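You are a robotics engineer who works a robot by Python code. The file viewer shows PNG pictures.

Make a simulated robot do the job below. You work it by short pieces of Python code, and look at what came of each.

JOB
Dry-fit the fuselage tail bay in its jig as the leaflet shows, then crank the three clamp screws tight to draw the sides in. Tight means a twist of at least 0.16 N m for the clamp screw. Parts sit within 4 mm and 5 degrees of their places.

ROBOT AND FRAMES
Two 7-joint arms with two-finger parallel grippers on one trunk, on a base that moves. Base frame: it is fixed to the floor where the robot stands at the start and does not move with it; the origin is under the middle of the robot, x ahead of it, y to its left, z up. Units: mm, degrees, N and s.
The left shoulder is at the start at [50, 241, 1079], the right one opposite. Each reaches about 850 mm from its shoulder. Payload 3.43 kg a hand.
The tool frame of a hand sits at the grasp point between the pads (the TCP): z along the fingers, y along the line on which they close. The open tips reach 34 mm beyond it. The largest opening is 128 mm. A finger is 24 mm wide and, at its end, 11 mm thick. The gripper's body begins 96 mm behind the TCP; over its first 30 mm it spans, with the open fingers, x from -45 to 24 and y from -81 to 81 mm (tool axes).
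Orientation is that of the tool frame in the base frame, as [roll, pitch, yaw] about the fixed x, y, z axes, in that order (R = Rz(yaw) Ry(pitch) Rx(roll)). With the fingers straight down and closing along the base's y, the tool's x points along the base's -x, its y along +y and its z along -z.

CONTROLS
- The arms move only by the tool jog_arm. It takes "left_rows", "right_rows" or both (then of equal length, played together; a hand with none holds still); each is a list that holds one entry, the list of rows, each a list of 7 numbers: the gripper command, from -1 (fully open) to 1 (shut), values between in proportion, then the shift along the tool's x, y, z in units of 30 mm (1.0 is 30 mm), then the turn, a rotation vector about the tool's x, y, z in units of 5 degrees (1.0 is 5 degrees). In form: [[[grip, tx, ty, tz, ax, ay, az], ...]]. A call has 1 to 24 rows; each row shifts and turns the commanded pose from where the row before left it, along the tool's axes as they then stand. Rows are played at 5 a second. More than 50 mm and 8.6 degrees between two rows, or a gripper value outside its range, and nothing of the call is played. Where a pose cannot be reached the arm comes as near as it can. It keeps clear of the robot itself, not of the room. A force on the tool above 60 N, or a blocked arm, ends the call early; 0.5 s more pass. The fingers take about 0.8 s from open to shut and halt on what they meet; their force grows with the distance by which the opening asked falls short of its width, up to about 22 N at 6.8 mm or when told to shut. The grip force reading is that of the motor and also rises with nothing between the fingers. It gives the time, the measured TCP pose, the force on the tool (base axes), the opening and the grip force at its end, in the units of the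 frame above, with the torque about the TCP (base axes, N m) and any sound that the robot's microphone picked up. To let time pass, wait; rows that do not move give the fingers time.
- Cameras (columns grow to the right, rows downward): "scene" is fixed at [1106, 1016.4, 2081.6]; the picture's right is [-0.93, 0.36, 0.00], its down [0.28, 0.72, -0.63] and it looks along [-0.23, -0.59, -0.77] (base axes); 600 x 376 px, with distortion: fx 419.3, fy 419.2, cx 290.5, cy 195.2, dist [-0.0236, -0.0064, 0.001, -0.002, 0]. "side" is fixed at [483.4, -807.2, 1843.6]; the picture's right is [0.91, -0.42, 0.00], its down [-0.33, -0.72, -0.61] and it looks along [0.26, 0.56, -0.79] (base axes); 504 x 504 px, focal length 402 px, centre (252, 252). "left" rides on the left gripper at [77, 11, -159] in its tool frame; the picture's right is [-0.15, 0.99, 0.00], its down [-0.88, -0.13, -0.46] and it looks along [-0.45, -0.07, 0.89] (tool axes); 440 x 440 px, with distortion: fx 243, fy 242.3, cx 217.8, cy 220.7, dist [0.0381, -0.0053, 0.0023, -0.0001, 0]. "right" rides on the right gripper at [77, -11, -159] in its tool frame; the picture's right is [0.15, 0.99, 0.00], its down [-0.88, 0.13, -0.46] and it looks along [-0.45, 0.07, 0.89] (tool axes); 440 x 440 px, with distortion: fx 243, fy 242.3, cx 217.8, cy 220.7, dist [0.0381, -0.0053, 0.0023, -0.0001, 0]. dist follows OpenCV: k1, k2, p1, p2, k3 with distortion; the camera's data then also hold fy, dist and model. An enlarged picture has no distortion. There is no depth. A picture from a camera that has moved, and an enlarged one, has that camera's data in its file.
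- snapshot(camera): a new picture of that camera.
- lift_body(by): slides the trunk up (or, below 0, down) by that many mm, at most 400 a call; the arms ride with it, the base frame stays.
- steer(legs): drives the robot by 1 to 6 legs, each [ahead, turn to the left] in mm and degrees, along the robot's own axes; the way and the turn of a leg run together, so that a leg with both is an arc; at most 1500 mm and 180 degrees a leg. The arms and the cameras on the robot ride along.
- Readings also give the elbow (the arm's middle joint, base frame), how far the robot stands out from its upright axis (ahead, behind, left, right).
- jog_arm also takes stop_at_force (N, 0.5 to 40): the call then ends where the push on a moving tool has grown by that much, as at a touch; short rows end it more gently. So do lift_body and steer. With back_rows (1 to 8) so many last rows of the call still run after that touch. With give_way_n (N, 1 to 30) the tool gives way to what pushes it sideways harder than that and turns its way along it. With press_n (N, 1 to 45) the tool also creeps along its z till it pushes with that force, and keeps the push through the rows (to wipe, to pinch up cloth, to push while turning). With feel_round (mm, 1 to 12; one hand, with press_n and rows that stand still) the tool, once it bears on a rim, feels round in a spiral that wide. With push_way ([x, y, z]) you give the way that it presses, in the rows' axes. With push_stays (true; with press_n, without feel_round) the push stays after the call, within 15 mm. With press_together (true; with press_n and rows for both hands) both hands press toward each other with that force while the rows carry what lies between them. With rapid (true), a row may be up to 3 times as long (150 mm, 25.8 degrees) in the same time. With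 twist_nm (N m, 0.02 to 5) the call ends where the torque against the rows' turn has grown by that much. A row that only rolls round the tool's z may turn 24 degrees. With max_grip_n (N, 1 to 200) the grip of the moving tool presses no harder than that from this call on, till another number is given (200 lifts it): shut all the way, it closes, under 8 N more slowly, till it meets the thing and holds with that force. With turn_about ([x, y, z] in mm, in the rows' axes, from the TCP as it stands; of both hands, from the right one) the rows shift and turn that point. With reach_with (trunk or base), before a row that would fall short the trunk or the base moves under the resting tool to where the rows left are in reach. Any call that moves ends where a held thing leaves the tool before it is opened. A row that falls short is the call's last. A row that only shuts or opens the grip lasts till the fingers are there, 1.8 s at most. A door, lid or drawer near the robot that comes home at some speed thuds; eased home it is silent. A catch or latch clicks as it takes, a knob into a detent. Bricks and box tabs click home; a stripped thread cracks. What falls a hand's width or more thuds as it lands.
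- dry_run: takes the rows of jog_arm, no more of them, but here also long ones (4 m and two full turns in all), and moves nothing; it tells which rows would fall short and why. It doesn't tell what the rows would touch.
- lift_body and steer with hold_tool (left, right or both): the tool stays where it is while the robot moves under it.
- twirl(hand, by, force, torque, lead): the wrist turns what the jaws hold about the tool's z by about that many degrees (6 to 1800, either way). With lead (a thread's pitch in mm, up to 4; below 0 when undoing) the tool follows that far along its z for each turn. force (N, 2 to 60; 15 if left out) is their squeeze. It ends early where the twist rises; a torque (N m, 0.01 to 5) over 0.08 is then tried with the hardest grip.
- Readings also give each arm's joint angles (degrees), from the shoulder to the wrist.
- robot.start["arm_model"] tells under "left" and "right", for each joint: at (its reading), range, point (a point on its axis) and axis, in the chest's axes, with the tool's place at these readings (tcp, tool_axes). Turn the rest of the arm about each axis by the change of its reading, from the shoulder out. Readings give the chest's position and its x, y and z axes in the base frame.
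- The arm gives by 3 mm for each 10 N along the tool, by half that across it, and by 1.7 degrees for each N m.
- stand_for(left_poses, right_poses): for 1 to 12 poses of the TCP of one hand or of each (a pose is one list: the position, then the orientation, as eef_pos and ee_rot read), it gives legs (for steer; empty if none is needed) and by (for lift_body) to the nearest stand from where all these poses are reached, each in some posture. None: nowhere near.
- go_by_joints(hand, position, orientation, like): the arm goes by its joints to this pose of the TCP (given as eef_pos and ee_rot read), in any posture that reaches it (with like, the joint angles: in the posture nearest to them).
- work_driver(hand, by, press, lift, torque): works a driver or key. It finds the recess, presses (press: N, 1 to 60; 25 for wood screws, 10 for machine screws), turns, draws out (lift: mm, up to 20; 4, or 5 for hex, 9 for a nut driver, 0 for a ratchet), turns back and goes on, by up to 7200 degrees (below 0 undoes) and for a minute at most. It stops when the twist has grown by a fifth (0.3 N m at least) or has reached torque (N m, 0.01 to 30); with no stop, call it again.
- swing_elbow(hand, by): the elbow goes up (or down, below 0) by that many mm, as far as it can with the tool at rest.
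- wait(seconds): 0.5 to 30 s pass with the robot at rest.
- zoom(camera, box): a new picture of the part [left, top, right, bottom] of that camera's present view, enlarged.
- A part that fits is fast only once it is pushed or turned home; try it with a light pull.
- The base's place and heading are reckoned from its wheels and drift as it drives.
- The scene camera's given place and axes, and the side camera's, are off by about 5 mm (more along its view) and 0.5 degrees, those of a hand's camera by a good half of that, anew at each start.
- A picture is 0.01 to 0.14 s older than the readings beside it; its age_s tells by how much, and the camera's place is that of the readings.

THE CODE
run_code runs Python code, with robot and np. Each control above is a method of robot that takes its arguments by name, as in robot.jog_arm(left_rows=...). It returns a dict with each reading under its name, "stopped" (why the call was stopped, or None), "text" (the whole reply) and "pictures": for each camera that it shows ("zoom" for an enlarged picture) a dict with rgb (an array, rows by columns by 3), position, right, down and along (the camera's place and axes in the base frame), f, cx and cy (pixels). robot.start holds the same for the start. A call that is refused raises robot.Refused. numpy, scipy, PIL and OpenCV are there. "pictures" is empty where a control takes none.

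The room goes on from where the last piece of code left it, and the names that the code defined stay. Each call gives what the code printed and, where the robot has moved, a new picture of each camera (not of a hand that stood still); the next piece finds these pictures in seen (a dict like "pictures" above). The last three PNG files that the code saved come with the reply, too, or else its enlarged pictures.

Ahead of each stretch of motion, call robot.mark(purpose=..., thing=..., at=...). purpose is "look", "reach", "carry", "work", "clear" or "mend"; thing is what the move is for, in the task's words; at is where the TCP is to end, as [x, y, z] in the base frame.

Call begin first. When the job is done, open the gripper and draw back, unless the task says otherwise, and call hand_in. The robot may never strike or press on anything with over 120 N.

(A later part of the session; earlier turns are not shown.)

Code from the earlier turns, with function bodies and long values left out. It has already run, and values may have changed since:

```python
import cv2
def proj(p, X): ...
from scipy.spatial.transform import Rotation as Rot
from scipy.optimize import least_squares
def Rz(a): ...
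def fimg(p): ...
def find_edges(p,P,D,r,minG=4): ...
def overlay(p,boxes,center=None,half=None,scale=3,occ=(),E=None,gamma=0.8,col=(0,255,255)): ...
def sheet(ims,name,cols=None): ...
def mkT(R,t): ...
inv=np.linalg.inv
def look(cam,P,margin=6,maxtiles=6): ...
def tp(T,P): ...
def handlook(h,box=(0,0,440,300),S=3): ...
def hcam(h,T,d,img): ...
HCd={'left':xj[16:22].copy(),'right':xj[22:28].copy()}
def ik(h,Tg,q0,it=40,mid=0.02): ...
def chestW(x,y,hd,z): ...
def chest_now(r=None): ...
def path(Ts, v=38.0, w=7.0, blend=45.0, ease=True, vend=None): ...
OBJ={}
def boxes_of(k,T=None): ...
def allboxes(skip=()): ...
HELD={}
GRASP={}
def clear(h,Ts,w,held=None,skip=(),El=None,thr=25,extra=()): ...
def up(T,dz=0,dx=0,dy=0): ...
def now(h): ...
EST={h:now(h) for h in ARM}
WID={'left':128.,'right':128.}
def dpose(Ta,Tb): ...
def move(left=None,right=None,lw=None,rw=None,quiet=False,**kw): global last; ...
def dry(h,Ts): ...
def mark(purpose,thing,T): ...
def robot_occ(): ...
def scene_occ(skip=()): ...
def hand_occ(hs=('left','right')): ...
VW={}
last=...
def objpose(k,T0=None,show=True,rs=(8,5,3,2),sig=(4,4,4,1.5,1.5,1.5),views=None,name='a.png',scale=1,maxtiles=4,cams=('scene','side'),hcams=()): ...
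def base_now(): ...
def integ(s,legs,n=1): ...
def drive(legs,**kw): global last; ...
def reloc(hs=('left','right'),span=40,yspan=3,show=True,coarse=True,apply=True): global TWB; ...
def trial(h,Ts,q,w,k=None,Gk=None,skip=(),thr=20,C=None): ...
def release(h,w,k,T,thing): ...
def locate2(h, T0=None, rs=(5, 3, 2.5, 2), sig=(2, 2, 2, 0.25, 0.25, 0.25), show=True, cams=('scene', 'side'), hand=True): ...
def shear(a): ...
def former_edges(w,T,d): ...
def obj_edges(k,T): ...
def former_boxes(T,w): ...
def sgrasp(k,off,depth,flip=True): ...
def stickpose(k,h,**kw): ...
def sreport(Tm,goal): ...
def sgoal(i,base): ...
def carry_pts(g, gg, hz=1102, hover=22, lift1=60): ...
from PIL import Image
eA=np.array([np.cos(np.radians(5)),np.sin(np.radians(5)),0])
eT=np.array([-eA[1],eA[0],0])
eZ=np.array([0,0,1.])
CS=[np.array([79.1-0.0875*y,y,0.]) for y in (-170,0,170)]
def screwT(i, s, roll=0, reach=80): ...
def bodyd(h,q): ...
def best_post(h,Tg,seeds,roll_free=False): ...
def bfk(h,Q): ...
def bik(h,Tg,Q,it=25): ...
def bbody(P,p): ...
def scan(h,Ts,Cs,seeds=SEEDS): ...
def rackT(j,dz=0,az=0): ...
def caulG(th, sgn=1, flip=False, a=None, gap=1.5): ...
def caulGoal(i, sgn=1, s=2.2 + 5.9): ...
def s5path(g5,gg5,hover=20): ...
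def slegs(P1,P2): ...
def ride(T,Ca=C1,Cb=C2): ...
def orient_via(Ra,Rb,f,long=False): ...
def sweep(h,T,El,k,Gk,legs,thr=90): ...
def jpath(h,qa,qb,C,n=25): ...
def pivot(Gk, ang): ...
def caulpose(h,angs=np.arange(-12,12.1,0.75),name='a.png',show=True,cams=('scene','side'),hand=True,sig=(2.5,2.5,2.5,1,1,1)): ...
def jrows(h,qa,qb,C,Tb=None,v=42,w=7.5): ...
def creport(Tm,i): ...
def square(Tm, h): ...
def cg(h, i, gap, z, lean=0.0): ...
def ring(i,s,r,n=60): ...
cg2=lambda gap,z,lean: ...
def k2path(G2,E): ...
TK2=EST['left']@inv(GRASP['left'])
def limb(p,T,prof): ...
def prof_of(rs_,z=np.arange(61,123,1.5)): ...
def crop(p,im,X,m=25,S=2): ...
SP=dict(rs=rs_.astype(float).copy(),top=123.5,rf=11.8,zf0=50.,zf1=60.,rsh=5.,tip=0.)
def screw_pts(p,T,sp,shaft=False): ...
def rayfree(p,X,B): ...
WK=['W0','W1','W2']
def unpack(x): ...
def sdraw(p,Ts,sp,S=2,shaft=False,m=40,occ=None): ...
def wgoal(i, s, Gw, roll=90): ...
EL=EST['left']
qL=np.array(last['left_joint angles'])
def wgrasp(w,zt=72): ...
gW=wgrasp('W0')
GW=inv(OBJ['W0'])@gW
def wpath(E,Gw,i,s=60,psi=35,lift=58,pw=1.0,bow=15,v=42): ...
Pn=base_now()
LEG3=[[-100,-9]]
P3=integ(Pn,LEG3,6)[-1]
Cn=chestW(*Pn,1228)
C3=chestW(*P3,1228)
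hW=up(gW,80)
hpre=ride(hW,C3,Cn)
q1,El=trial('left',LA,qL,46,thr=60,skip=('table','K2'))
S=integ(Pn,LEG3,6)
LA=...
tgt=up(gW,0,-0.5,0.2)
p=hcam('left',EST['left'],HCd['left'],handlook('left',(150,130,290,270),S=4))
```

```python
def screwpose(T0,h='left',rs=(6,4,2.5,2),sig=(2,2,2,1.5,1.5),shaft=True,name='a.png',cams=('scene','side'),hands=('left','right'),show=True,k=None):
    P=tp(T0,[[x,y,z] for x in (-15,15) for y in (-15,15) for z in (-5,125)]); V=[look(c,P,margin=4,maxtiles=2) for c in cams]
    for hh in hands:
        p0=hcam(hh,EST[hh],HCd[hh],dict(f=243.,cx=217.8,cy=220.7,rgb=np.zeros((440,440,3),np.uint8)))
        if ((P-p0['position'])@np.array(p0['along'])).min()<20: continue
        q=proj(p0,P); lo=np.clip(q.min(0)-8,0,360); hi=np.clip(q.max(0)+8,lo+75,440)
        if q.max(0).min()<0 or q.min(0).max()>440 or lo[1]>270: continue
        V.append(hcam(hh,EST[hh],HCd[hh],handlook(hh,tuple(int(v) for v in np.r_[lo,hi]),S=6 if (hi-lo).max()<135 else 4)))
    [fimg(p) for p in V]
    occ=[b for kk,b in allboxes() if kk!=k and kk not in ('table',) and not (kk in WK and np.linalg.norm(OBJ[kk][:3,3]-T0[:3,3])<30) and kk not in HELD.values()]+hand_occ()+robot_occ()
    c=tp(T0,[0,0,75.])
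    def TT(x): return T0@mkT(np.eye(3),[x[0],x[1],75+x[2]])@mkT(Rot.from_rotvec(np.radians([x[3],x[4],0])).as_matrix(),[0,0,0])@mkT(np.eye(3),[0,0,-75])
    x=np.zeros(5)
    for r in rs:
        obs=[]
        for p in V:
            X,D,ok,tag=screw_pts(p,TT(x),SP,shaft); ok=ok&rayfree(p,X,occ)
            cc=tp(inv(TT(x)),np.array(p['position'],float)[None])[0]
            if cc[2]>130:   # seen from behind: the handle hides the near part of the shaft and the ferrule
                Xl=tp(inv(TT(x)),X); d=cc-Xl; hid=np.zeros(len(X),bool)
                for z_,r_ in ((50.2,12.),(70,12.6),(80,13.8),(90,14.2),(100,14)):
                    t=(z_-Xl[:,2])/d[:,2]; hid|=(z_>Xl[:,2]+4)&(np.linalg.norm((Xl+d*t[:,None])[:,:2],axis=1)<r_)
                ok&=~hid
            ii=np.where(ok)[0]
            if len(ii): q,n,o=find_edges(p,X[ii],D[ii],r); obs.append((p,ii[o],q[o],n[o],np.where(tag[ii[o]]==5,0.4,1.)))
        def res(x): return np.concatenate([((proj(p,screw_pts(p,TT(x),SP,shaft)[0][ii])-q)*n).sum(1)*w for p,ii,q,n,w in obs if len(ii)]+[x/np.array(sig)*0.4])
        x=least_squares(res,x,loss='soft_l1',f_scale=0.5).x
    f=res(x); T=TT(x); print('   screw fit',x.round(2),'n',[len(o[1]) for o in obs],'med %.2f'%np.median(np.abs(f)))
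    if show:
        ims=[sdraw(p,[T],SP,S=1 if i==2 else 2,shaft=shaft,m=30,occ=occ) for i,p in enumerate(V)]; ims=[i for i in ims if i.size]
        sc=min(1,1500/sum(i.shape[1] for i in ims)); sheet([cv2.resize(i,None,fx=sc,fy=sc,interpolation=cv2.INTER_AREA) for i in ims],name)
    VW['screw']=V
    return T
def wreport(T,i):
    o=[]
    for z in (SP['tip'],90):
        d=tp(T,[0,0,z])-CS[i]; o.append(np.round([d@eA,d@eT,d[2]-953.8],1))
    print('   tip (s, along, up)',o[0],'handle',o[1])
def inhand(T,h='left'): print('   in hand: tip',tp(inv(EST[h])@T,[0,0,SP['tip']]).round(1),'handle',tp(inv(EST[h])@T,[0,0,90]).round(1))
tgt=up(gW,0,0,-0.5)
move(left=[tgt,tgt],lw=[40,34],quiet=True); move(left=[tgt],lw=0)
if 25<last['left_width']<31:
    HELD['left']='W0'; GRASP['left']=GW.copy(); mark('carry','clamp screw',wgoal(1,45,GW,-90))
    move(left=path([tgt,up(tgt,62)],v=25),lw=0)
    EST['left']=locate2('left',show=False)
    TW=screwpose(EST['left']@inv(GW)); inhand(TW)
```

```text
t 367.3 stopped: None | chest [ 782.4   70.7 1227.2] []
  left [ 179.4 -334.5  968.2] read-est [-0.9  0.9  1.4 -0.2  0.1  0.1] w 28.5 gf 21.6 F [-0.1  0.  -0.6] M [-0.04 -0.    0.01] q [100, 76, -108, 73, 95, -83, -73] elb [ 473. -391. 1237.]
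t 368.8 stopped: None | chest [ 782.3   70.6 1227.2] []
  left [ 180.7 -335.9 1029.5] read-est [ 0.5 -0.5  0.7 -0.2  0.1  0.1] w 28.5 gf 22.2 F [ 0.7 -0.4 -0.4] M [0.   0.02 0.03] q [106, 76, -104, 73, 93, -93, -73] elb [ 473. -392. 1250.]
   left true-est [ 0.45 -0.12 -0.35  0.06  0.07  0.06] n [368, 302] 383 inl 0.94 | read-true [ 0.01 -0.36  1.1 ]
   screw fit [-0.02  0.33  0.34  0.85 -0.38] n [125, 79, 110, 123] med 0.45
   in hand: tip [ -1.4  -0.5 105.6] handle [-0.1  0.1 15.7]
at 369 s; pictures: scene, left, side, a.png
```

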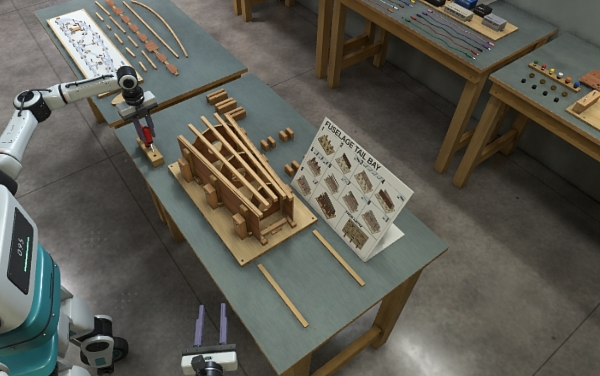

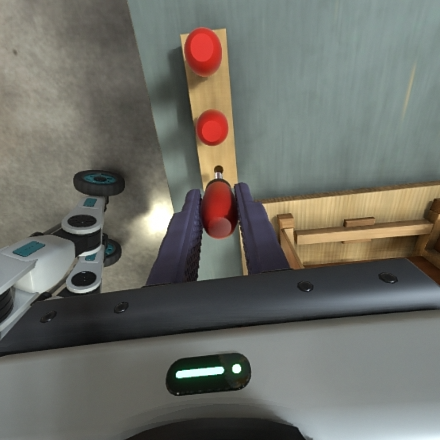

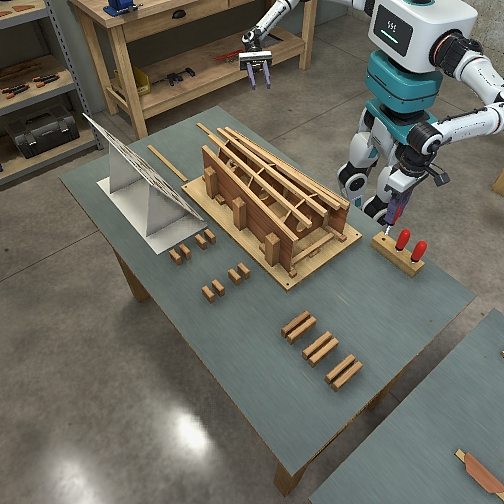

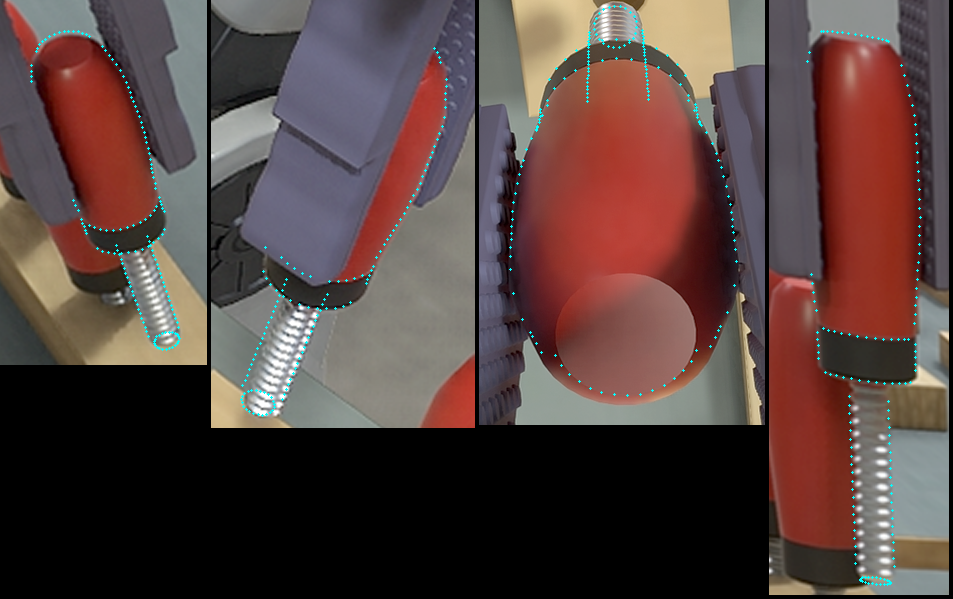

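```python
V=VW['screw']
for p in (V[0],V[1],V[3]):
    c=tp(inv(TW),np.array(p['position'],float)[None])[0]; a0=np.arctan2(c[1],c[0]); z=np.arange(3,40,0.1); best=[]
    for da in (-0.8,-0.4,0,0.4,0.8):
        X=tp(TW,np.c_[4.6*np.cos(a0+da)+0*z,4.6*np.sin(a0+da)+0*z,z]); q=proj(p,X).astype(np.float32)
        v=cv2.remap(p['rgb'].astype(np.float32).mean(2),q[None,:,0],q[None,:,1],cv2.INTER_CUBIC)[0]; v=(v-np.polyval(np.polyfit(z,v,3),z))*np.hanning(len(z))
        Ps=np.arange(1.4,5,0.01); A_=np.exp(2j*np.pi*z[None]/Ps[:,None])@v; j=np.abs(A_).argmax(); best.append((round(Ps[j],2),int(np.abs(A_[j])),int(np.degrees(np.angle(A_[j])))))
    print(best)
ims=[]
for p in (V[1],V[3]):
    q=proj(p,tp(TW,[[0,0,-6],[0,0,55]])); lo=np.maximum(q.min(0)-25,0).astype(int); hi=(q.max(0)+25).astype(int)
    im=cv2.resize(p['rgb'][lo[1]:hi[1],lo[0]:hi[0]],None,fx=5,fy=5,interpolation=cv2.INTER_CUBIC)
    for z in (0,10,20,30,40,50):
        for qq in proj(p,tp(TW,[[0,0,z]])): cv2.circle(im,tuple(np.round((qq-lo)*5+2).astype(int)),2,(255,0,0),-1)
    ims.append(im)
sheet(ims,'a.png')
```

```text
[(np.float64(2.9), 435, -55), (np.float64(2.96), 870, 24), (np.float64(2.96), 6197, 83), (np.float64(2.98), 4350, 54), (np.float64(2.97), 2443, 86)]
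[(np.float64(3.02), 1192, -112), (np.float64(3.01), 3022, -40), (np.float64(3.03), 6939, -95), (np.float64(3.02), 6121, -126), (np.float64(3.12), 1500, 69)]
[(np.float64(2.99), 7098, 27), (np.float64(2.95), 706, -68), (np.float64(2.98), 557, -12), (np.float64(2.99), 6713, 15), (np.float64(2.99), 7845, 3)]
at 369 s; pictures: a.png
```

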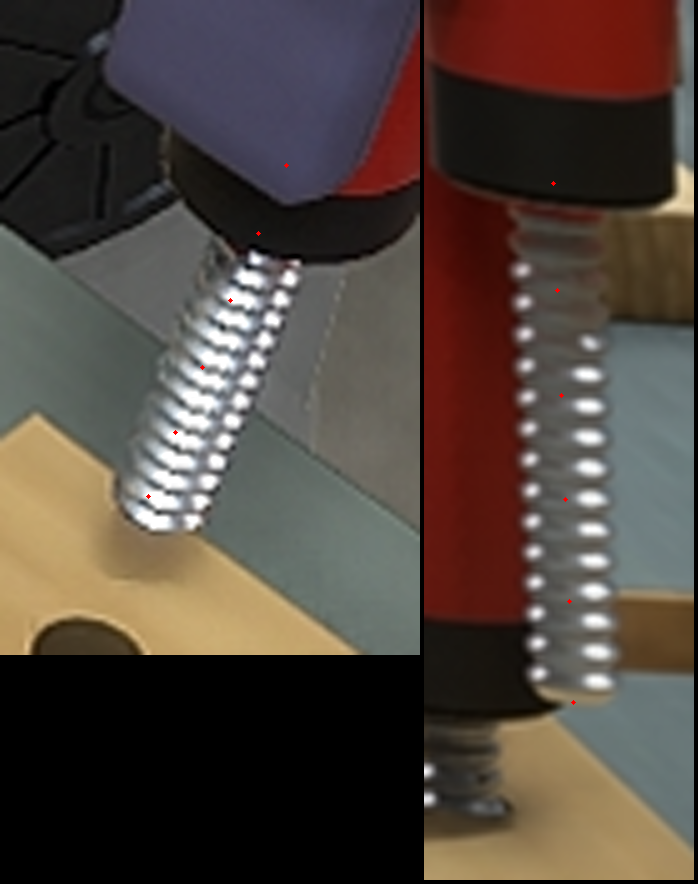

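```python
GRASP['left']=inv(TW)@EST['left']; Pn=base_now(); Cn=chestW(*Pn,1228); S=integ(Pn,LEG3,6)
clear('left',[ride(EST['left'],Cn,chestW(*s,1228)) for s in S],28,held=('W0',inv(GRASP['left'])),thr=60)
drive(LEG3)
reloc(span=15,yspan=2,show=False); CF=chest_now()
EST['left']=locate2('left',show=False); EST['right']=locate2('right',show=False)
TW=screwpose(EST['left']@inv(GRASP['left'])); inhand(TW)
```

```text
near: held-srack 22.0@2, held-W1 37.1@0, fing-W1 39.5@0
base [873.1  30.5 152.1] stands out [585.0, 280.0, 675.0, 555.0]
t 370.2 stopped: None | chest [ 874.9   32.2 1227.6] []
  left [ 215.8 -274.7 1030.4] read-est [0. 0. 0. 0. 0. 0.] w 28.5 gf 22.1 F [-0.  -0.2  0.4] M [-0.02  0.04 -0.02] q [106, 76, -103, 72, 93, -93, -73] elb [ 497. -378. 1247.]
  right [ 491.8  464.7 1021.1] read-est [0. 0. 0. 0. 0. 0.] w 46.4 gf 0.1 F [-0.1  0.5  0.6] M [ 0.01 -0.01  0.01] q [90, 56, -123, 75, 15, 60, -120] elb [ 890.  572. 1220.]
  coarse [[10069.7, -3.0, 3.0, 0.5], [10042.4, 0.0, 0.0, 0.0], [9827.9, 0.0, 3.0, 0.0]] median 7075
n [364, 1561] med|res| 0.37 inl 0.88
  base shift [-0.05 -0.3   0.11  0.1 ] hands [ 0.01  0.06 -1.55 -0.16  0.01  0.01 -0.01 -0.07  0.04  0.17 -0.01 -0.27]
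  base now [873.1  31.1 152.2]
   left true-est [-0.24 -0.41 -1.87  0.02 -0.09 -0.04] n [337, 300] 517 inl 0.87 | read-true [0.24 0.41 1.87]
   right true-est [-0.77  0.27 -2.08  0.09  0.2  -0.19] n [216, 538] 2356 inl 0.88 | read-true [ 0.77 -0.27  2.08]
   screw fit [-0.05 -0.08  0.25  0.04 -0.06] n [146, 98, 108, 124] med 0.57
   in hand: tip [ -1.4  -0.6 105.4] handle [-0.   0.2 15.4]
at 370 s; pictures: scene, right, left, side, a.png
```

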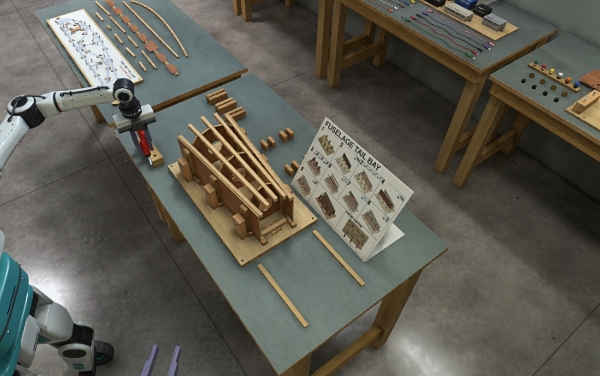

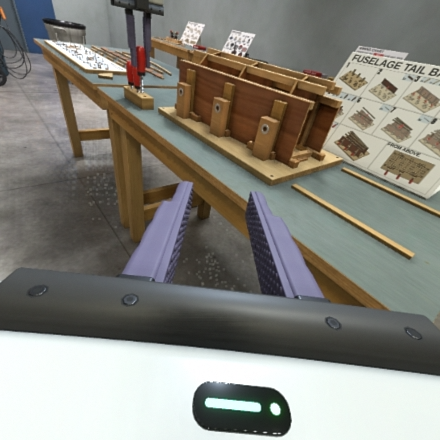

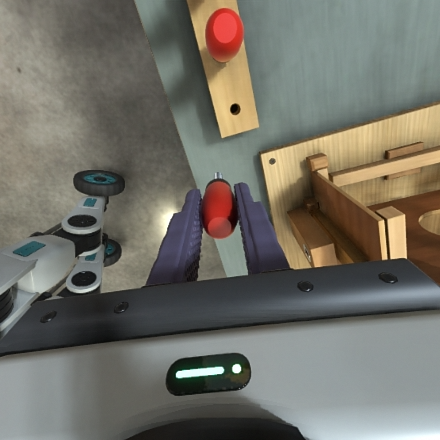

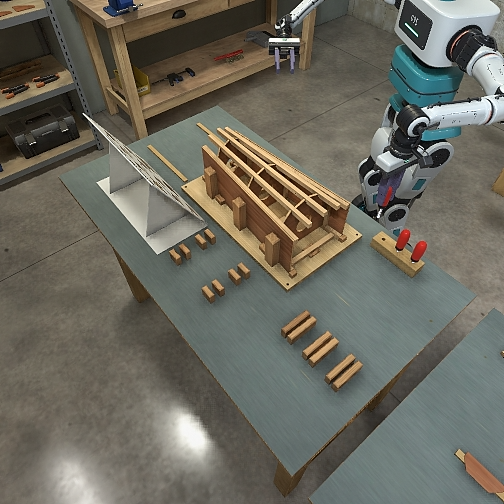

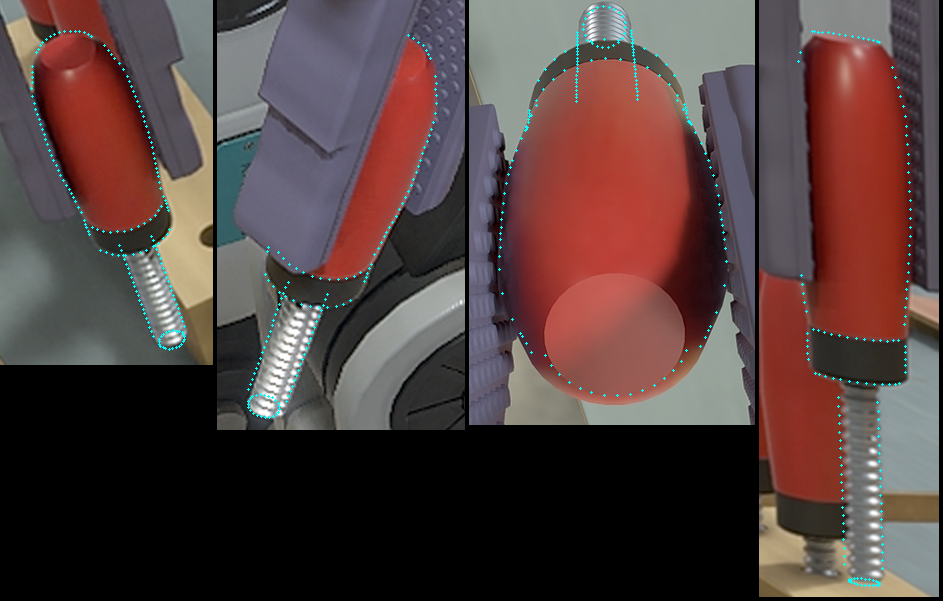

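```python
SP['rsh']=4.6; GRASP['left']=inv(TW)@EST['left']; qL=np.array(last['left_joint angles'])
def wpath(E,Gw,i,s=60,psi=0,lift=58,pw=1.3,bow=15,v=42):
    hv=wgoal(i,s,Gw,-90); t0=tp(up(E,lift)@inv(Gw),[0,0,0]); t1=tp(hv@inv(Gw),[0,0,0]); pts=[E]+([up(E,lift)] if lift else [])
    Ra=E[:3,:3]; Rb=hv[:3,:3]
    for f in (0.15,0.3,0.45,0.6,0.75,0.88):
        R=Rz(-psi*np.sin(np.pi*f**1.3))@orient_via(Ra,Rb,f**pw)
        t=t0+(t1-t0)*f+np.array([bow,0,20])*np.sin(np.pi*f)
        pts.append(mkT(R,t-R@inv(Gw)[:3,3]))
    return path(pts+[hv],v=v,w=7.2,blend=25,vend=3.5)
LB=wpath(EST['left'],GRASP['left'],1,lift=0,bow=8)
q2,El=trial('left',LB,qL,28,k='W0',Gk=GRASP['left'],thr=50)
if dry('left',LB+[wgoal(1,12,GRASP['left'],-90)]):
    move(left=LB,lw=0)
    EST['left']=locate2('left',show=False); wreport(EST['left']@inv(GRASP['left']),1)
    TW=screwpose(EST['left']@inv(GRASP['left'])); inhand(TW); wreport(TW,1)
```

```text
left rows 15 maxerr 0.0 margin [ 63.  61.  31.  14.  73.   7. 103.] end q [  67.   38. -115.  102.  -19. -108.   34.] elbow z min 1120
   near: held-fpost1 16.1@14, held-K1 44.9@14, held-fpost0 45.5@5
dry: every row is in reach
t 373.7 stopped: None | chest [ 874.9   32.3 1227.2] []
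  left [243.7  13.8 955.3] read-est [-0.2 -0.8  1.9  0.1 -0.3  0. ] w 28.5 gf 22.3 F [-0.8  0.2 -0.6] M [-0.02 -0.01  0.  ] q [70, 37, -119, 103, -16, -109, 37] elb [ 426. -199. 1133.]
   left true-est [ 0.36 -0.47  0.75  0.24 -0.05  0.17] n [383, 369] 544 inl 0.86 | read-true [-0.55 -0.32  1.1 ]
   tip (s, along, up) [60.3 -0.8  0.6] handle [150.3  -0.5   0.7]
   screw fit [ 0.17 -0.18 -0.2  -0.23  0.39] n [118, 108, 110, 108] med 0.42
   in hand: tip [ -0.9  -0.2 105.6] handle [ 0.1 -0.1 15.6]
   tip (s, along, up) [60.1 -1.3  1. ] handle [150.1  -0.7   0.5]
at 374 s; pictures: scene, left, side, a.png
```

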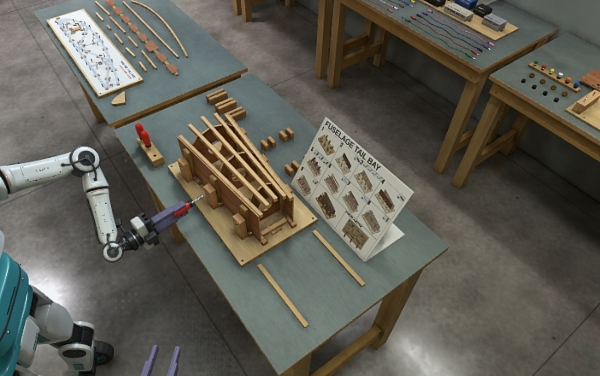

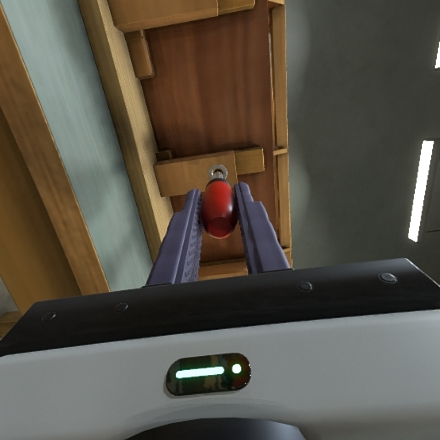

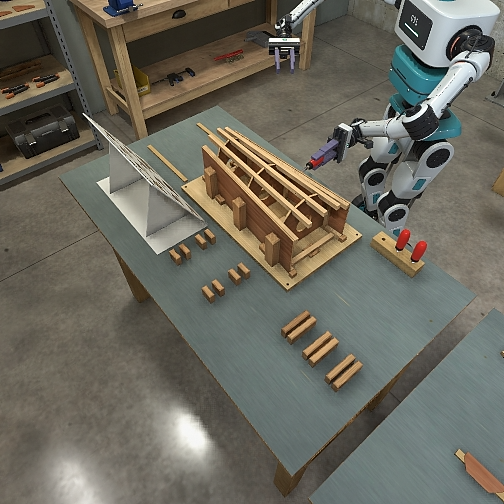

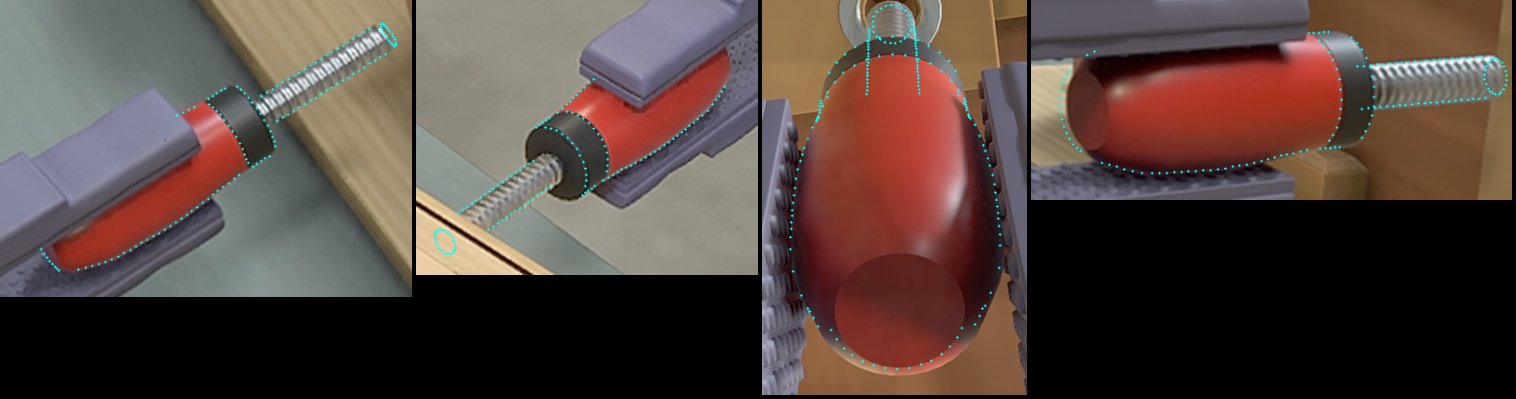

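```python
GRASP['left']=inv(TW)@EST['left']
wg=lambda i,s,roll=-90: wgoal(i,s,GRASP['left'],roll)
Ts=path([EST['left'],wg(1,54),wg(1,47.5)],v=5,blend=2,vend=2)
move(left=Ts,lw=0,stop_at_force=4)
EST['left']=locate2('left',show=False); wreport(EST['left']@inv(GRASP['left']),1)
TW=screwpose(EST['left']@inv(GRASP['left'])); inhand(TW); wreport(TW,1)
def holeview(i,name='b.png'):
    ims=[]; X=np.vstack([ring(i,45.5,16),ring(i,62,12)])
    V=[look('scene',X,margin=2,maxtiles=1)]
    for hh in ('left','right'):
        p0=hcam(hh,EST[hh],HCd[hh],dict(f=243.,cx=217.8,cy=220.7,rgb=np.zeros((440,440,3),np.uint8))); c=proj(p0,X).mean(0)
        if 36<c.min() and c.max()<400: V.append(hcam(hh,EST[hh],HCd[hh],handlook(hh,tuple(int(v) for v in np.r_[c-35,c+35]),S=6)))
    for p in V:
        im=cv2.resize((255*(p['rgb']/255.)**0.7).astype(np.uint8),None,fx=2,fy=2,interpolation=cv2.INTER_CUBIC)
        for q in proj(p,ring(i,45.5,11,36)): cv2.circle(im,tuple(np.round(q*2+0.5).astype(int)),1,(0,255,255),-1)
        ims.append(crop(p,im,X,40))
    sheet(ims,name)
holeview(1)
```

```text
t 374.9 stopped: None | chest [ 873.1   32.1 1226.7] []
  left [232.8  14.8 953.7] read-est [ 1.2  1.2 -0.1 -0.2 -0.1 -0.1] w 28.5 gf 22.2 F [ 0.1  1.  -0.3] M [-0.01 -0.01 -0.03] q [71, 37, -119, 101, -16, -106, 36] elb [ 427. -202. 1132.]
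   left true-est [ 0.04  0.24 -0.78 -0.13  0.13  0.01] n [407, 371] 515 inl 0.85 | read-true [1.19 0.98 0.66]
   tip (s, along, up) [47.6  0.2 -0.5] handle [137.6   0.2  -0.7]
   screw fit [-0.08 -0.09  0.14  0.08  0.02] n [118, 94, 111, 105] med 0.37
   in hand: tip [ -0.9  -0.1 105.5] handle [ 0.2 -0.  15.5]
   tip (s, along, up) [47.7  0.2 -0.4] handle [137.7   0.1  -0.7]
at 375 s; pictures: scene, left, side, a.png, b.png
```

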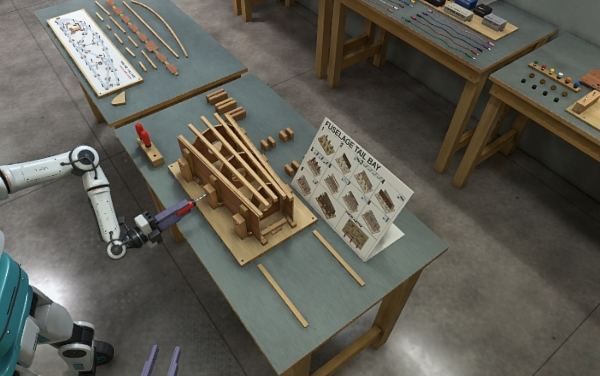

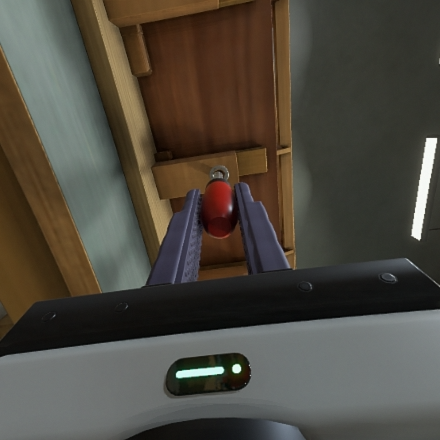

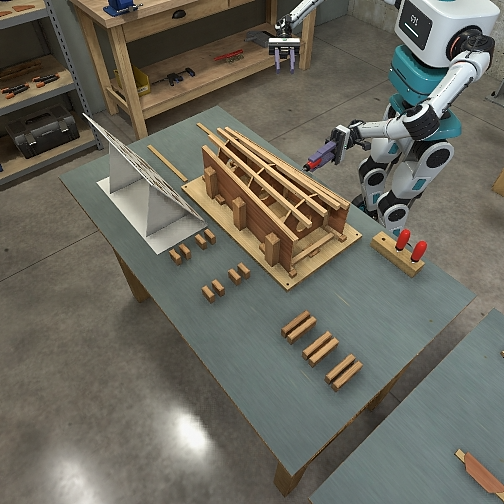

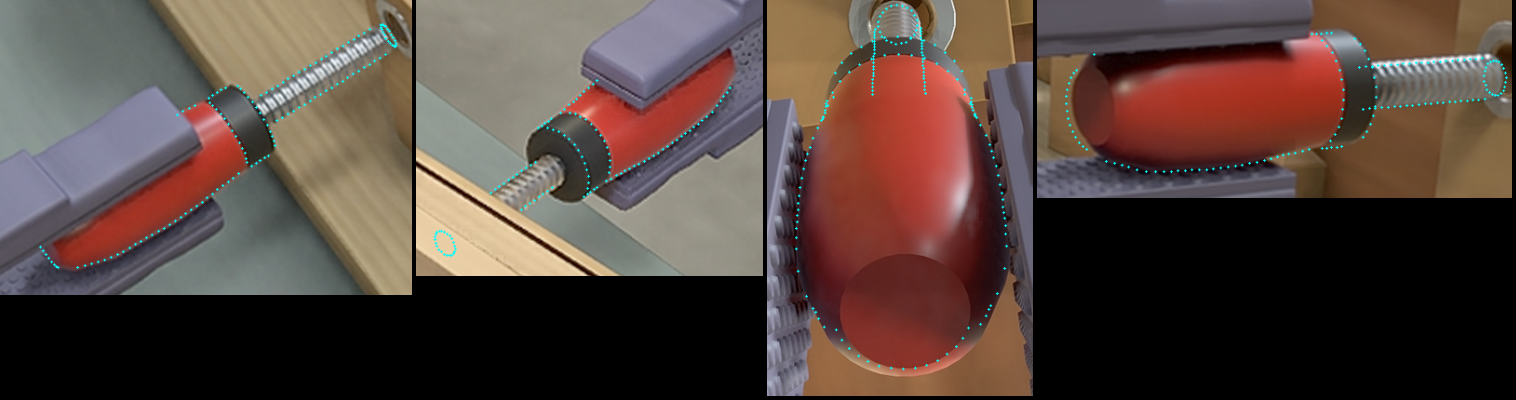

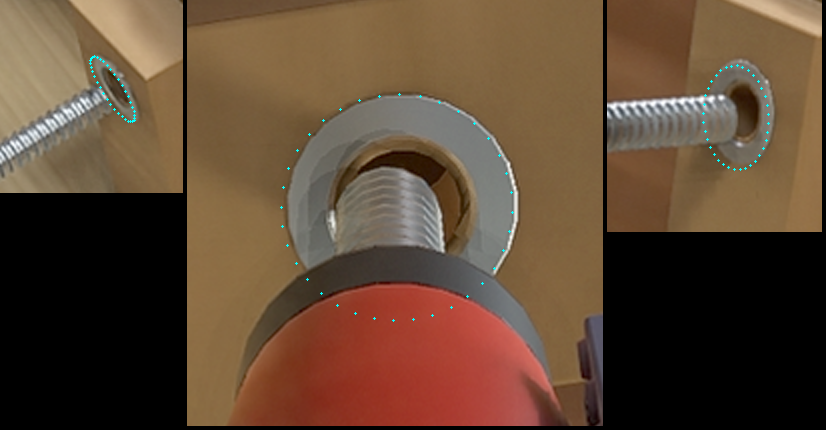

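```python
GRASP['left']=inv(TW)@EST['left']
Ts=path([EST['left'],up(wg(1,45.5),0.4),up(wg(1,26),0.4)],v=3.5,blend=1,vend=1.5)
move(left=Ts,lw=0,stop_at_force=5)
EST['left']=locate2('left',show=False); wreport(EST['left']@inv(GRASP['left']),1)
TW=screwpose(EST['left']@inv(GRASP['left'])); inhand(TW); wreport(TW,1); holeview(1)
print(last['text'])
```

```text
t 376.8 stopped: None | chest [ 873.1   32.  1226.7] []
  left [209.3  11.2 955.7] read-est [-0.8 -0.6  1.6 -0.2 -0.1 -0.2] w 28.5 gf 22.1 F [ 0.1 -0.1 -0.6] M [-0.   -0.02 -0.02] q [72, 38, -118, 98, -16, -102, 36] elb [ 426. -205. 1136.]
   left true-est [-0.5  -0.13  0.09 -0.27  0.   -0.05] n [395, 364] 430 inl 0.89 | read-true [-0.27 -0.51  1.46]
   tip (s, along, up) [25.5  0.   0.5] handle [115.5  -0.1   0.5]
   screw fit [0.01 0.14 0.03 0.32 0.08] n [101, 73, 99, 84] med 0.48
   in hand: tip [ -1.5  -0.  105.4] handle [ 0.2 -0.  15.4]
   tip (s, along, up) [25.5  0.6  0.6] handle [115.5  -0.    0.5]
t: 376.8
left_eef_pos: [1113.9, 47.6, 954.1]
left_ee_rot: [90.0, -0.2, -71.8]
left_wrist_force: [0.1, -0.1, -0.6]
left_ft_torque: [0.0, -0.02, -0.02]
left_width: 28.5
left_grip_force: 22.1
left_joint angles: [71.5, 38.1, -118.4, 98.0, -15.5, -102.0, 36.3]
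left_elbow: [1372.6, -115.7, 1134.4]
right_eef_pos: [1289.5, 551.9, 1019.3]
right_ee_rot: [179.3, -79.1, -116.5]
right_wrist_force: [-0.5, -0.6, 0.1]
right_ft_torque: [0.04, -0.02, -0.02]
right_width: 46.4
right_grip_force: 0.0
right_joint angles: [90.4, 55.7, -122.8, 75.2, 15.2, 59.8, -120.1]
right_elbow: [1652.3, 746.9, 1213.7]
left joints allow a turn about the tool's z of: [230.0, -180.0]
trunk travel left (down, up): [-397.0, 4.0]
robot x, y, heading: [1757.7, 212.6, 164.9]
stands out: [614.0, 280.0, 491.0, 555.0]
chest position: [1757.0, 213.6, 1225.1]
chest axes: [[-0.9659, 0.2588, 0.0], [-0.2588, -0.9659, -0.0001], [-0.0001, 0.0, 1.0]]
at 377 s; pictures: scene, left, side, a.png, b.png
```

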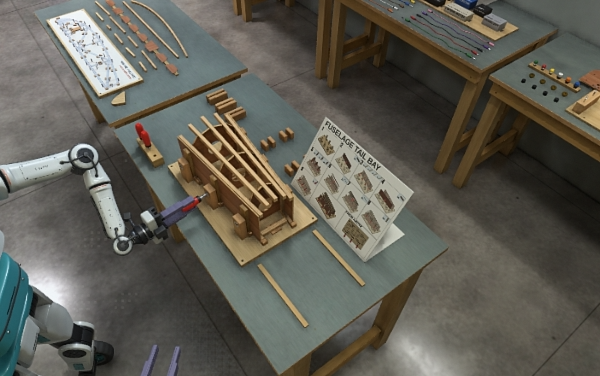

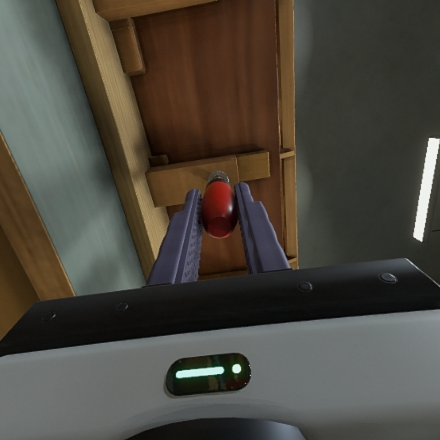

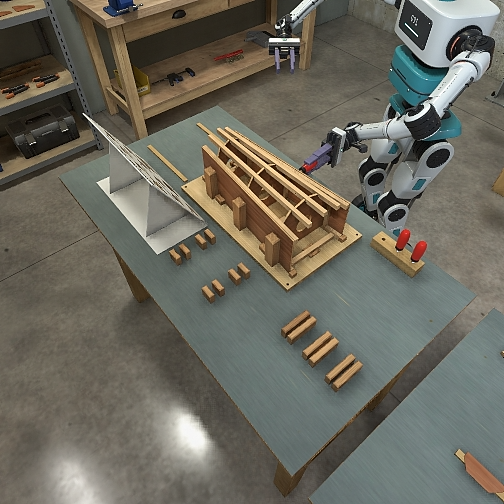

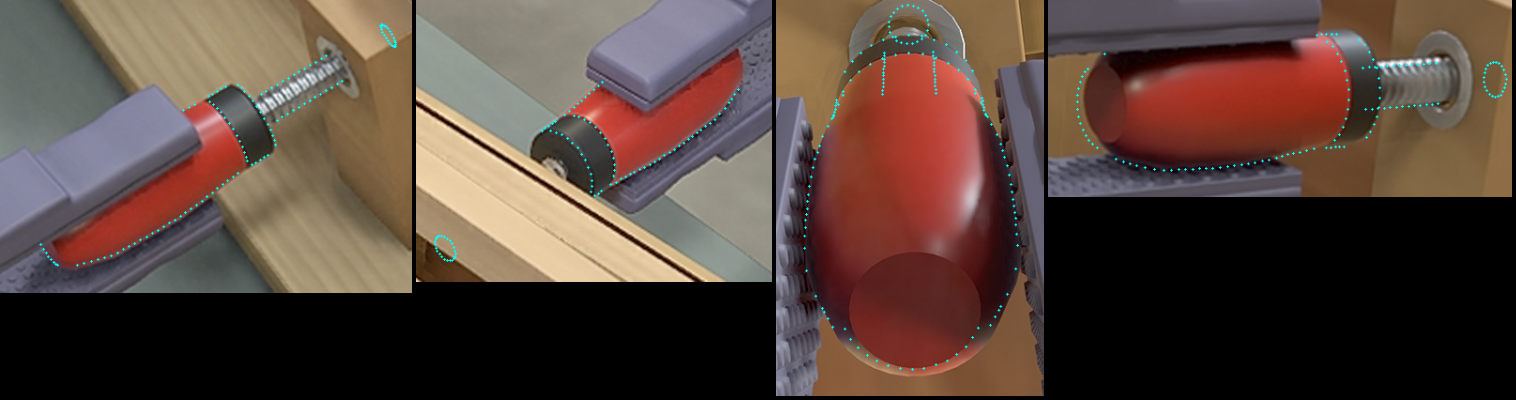

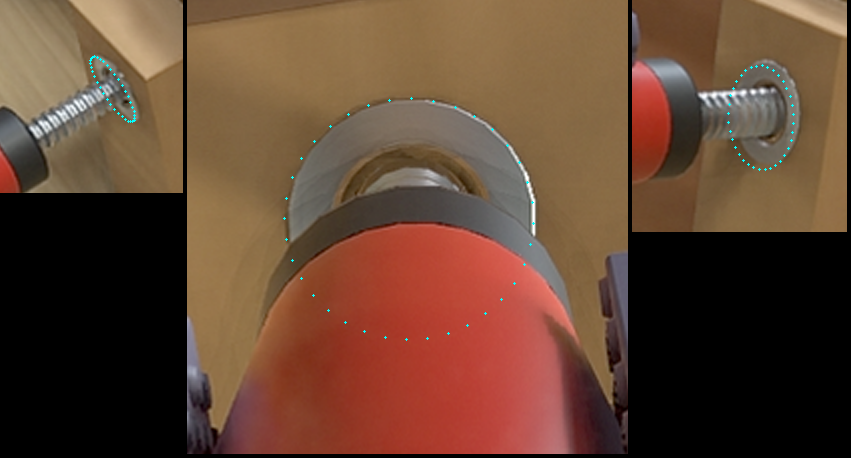

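```python
Ts=path([EST['left'],EST['left']@mkT(np.eye(3),[0,0,12.5])],v=2.2,vend=1)
move(left=Ts,lw=0,stop_at_force=4)
EST['left']=locate2('left',show=False); wreport(EST['left']@inv(GRASP['left']),1)
TW=screwpose(EST['left']@inv(GRASP['left'])); inhand(TW); wreport(TW,1)
print(last['text'][:600])
```

```text
t 378.1 stopped: stopped in row 4 (left hand): the force on the tool changed by as much as was asked; the commanded pose now lies on the row's line, as far along as the tool got | chest [ 873.2   32.  1226.7] []
  left [207.6  12.  955. ] read-est [-0.3 -0.5  1.5  0.1 -0.1 -0.2] w 28.5 gf 22.0 F [ 0.2 -1.1 -1.4] M [ 0.01 -0.02  0.02] q [71, 38, -118, 98, -16, -102, 36] elb [ 426. -205. 1136.]
   left true-est [ 0.28 -0.86  0.21 -0.08 -0.03 -0.03] n [388, 370] 422 inl 0.87 | read-true [-0.54  0.35  1.25]
   tip (s, along, up) [24.1  0.1  0.2] handle [114.1  -0.    0. ]
   screw fit [-0.09  0.2  -0.14  0.49  0.32] n [99, 70, 103, 87] med 0.48
   in hand: tip [ -1.8   0.4 105.6] handle [ 0.1  0.  15.6]
   tip (s, along, up) [24.   1.   0.7] handle [113.9   0.    0. ]
t: 378.1
left_eef_pos: [1112.1, 48.0, 953.4]
left_ee_rot: [89.9, -0.2, -71.8]
left_wrist_force: [0.4, -1.0, -1.4]
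left_ft_torque: [0.01, -0.02, 0.02]
left_width: 28.5
left_grip_force: 22.0
left_joint angles: [71.4, 38.1, -118.3, 97.6, -15.6, -101.7, 36.4]
left_elbow: [1372.6, -115.7, 1134.4]
right_eef_pos: [1289.6, 552.0, 1019.3]
right_ee_rot: [179.3, -79.1, -116.5]
right_wrist_force: [0.3, 0.4, 0.4]
right_ft_torque: [0.03, 0.0, 0.0]
right_width: 46.4
right_grip_force: 0.1
right_joint angles: [90.4, 55.7, -122.8, 75.2, 15.2, 59.8, -120.1]
right_elbow: [1652.3, 746.9, 1213.7]
left joints allow
at 378 s; pictures: scene, side, a.png
```

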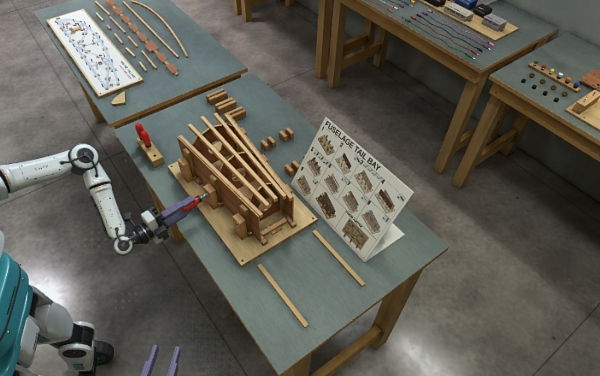

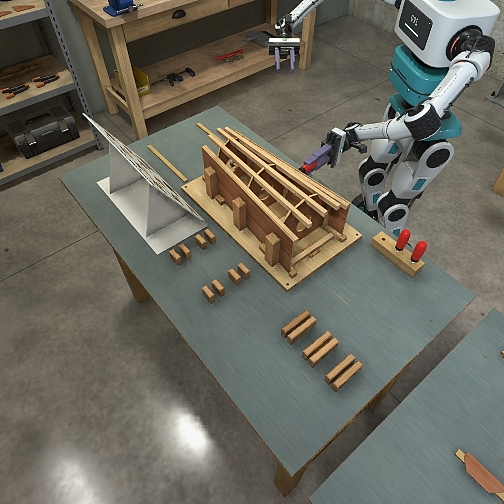

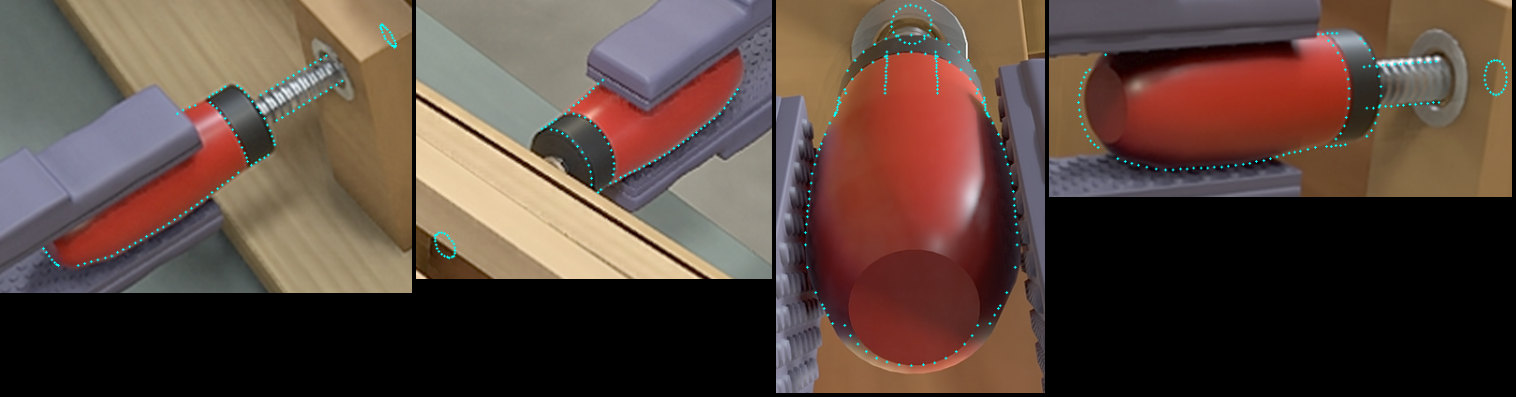

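```python
def act(fn,h='left',show=True,**kw):
    global last
    b=now(h); e=EST[h]; last=fn(**kw); EST[h]=e@inv(b)@now(h); WID[h]=last[h+'_width'] if last[h+'_grip_force']<5 else 0
    skip=('right_','left_elbow','chest','robot x','stands out','trunk','left_eef','left_ee')
    print('\n'.join(l for l in last['text'].split('\n') if not l.startswith(skip)))
    d=inv(b)@now(h); print('   moved (tool axes)',d[:3,3].round(1),'rot',Rot.from_matrix(d[:3,:3]).as_rotvec(degrees=True).round(1))
GRASP['left']=inv(TW)@EST['left']
mark('work','clamp screw',wg(1,12))
act(robot.jog_arm,left_rows=[[[1,0,0,0,0,0,4.5]]*8],press_n=5,twist_nm=0.15)
EST['left']=locate2('left',show=False); wreport(EST['left']@inv(GRASP['left']),1)
TW=screwpose(EST['left']@inv(GRASP['left'])); inhand(TW); wreport(TW,1)
```

```text
t: 380.3
left_wrist_force: [1.8, -0.4, -2.2]
left_ft_torque: [-0.06, 0.25, 0.05]
left_width: 28.0
left_grip_force: 21.7
left_joint angles: [89.8, 23.0, -148.0, 97.2, 8.6, -103.0, -120.5]
left joints allow a turn about the tool's z of: [50.0, -360.0]
   moved (tool axes) [ 0.3 -0.7 -0. ] rot [  0.    0.5 179.9]
   left true-est [-1.51  0.47  0.54  0.27 -0.21 -0.17] n [402, 370] 314 inl 0.90 | read-true [ 0.96 -0.11  0.71]
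   tip (s, along, up) [22.5 -2.  -0.1] handle [112.5   0.7  -0.1]
   screw fit [-0.03 -0.2  -0.05 -0.95 -0.18] n [100, 70, 97, 84] med 0.48
   in hand: tip [ -0.3   0.2 105.7] handle [ 0.1  0.1 15.7]
   tip (s, along, up) [22.4 -0.6  0. ] handle [112.4   0.6  -0.2]
at 380 s; pictures: scene, left, side, a.png
```

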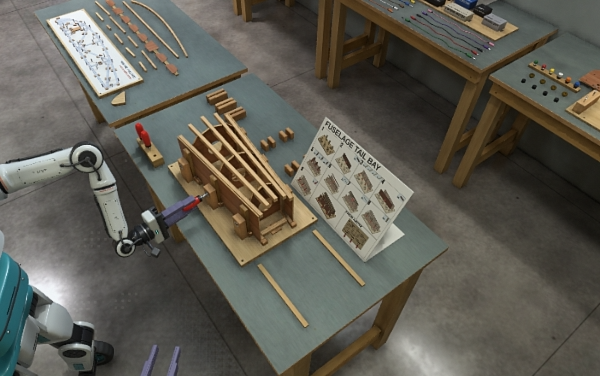

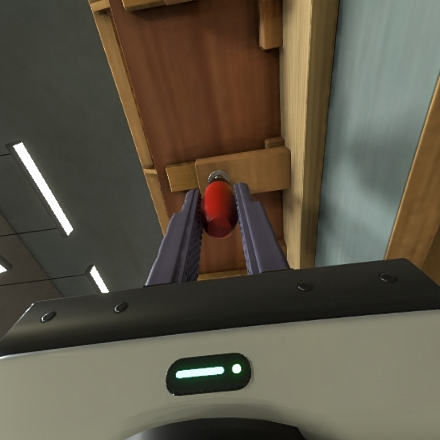

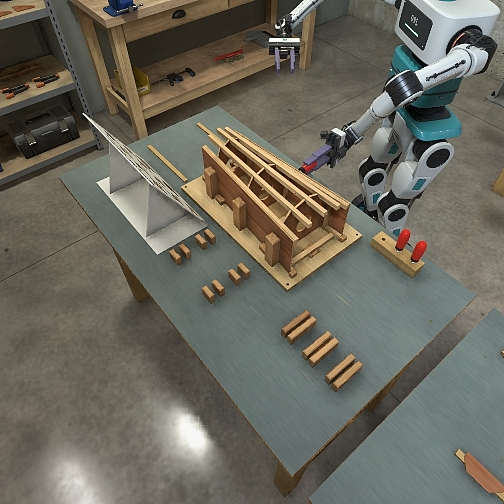

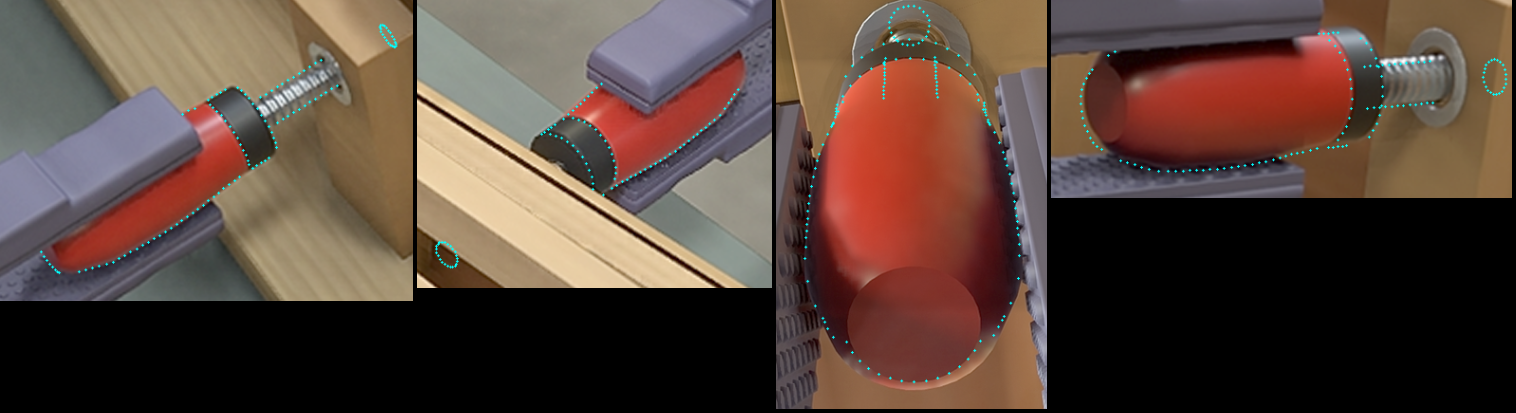

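```python
act(robot.twirl,hand='left',by=1800,force=18,torque=0.23,lead=3)
EST['left']=locate2('left',show=False)
T0=wgoal(1,12.5,np.eye(4),0); T0=mkT(np.column_stack([eT,np.cross(eA,eT),eA]),CS[1]+12.5*eA+954*eZ)
TW=screwpose(T0,k='W0'); inhand(TW); wreport(TW,1)
TA=objpose('A',maxtiles=6,rs=(6,4,2.5,2),sig=(3,2,.3,.5,.5,.5),show=False)
```

```text
t: 447.6
left_wrist_force: [0.2, -0.1, 0.6]
left_mean force: [0.13, 0.11, -0.05]
left_ft_torque: [-0.04, -0.01, 0.02]
left_width: 43.0
left_grip_force: 0.1
left_joint angles: [73.7, 37.5, -121.5, 96.0, -14.4, -100.2, -172.5]
fingers rolled: 1110.0
strokes: 7
   moved (tool axes) [-0.6 -0.   8.4] rot [ 0.5  0.6 31.4]
   left true-est [-0.42  0.4  -0.14  0.01  0.04  0.05] n [366, 471] 427 inl 0.88 | read-true [ 1.39 -0.52  0.87]
   screw fit [ 0.4  -0.43  0.88  0.47  0.64] n [81, 77, 98, 69] med 0.50
   in hand: tip [ -0.6   1.1 105.9] handle [ 0.3  0.2 15.9]
   tip (s, along, up) [13.4 -0.4  0.4] handle [103.4   0.6  -0.4]
n [500, 480] med|res| 0.16 inl 0.99
   A meas-pred [-0.15 -0.55  0.35  0.06 -0.36 -0.01] pos [ 79.13  -0.03 879.15] rpy [  -0.03    0.36 -174.97]
at 448 s; pictures: scene, left, side, a.png
```

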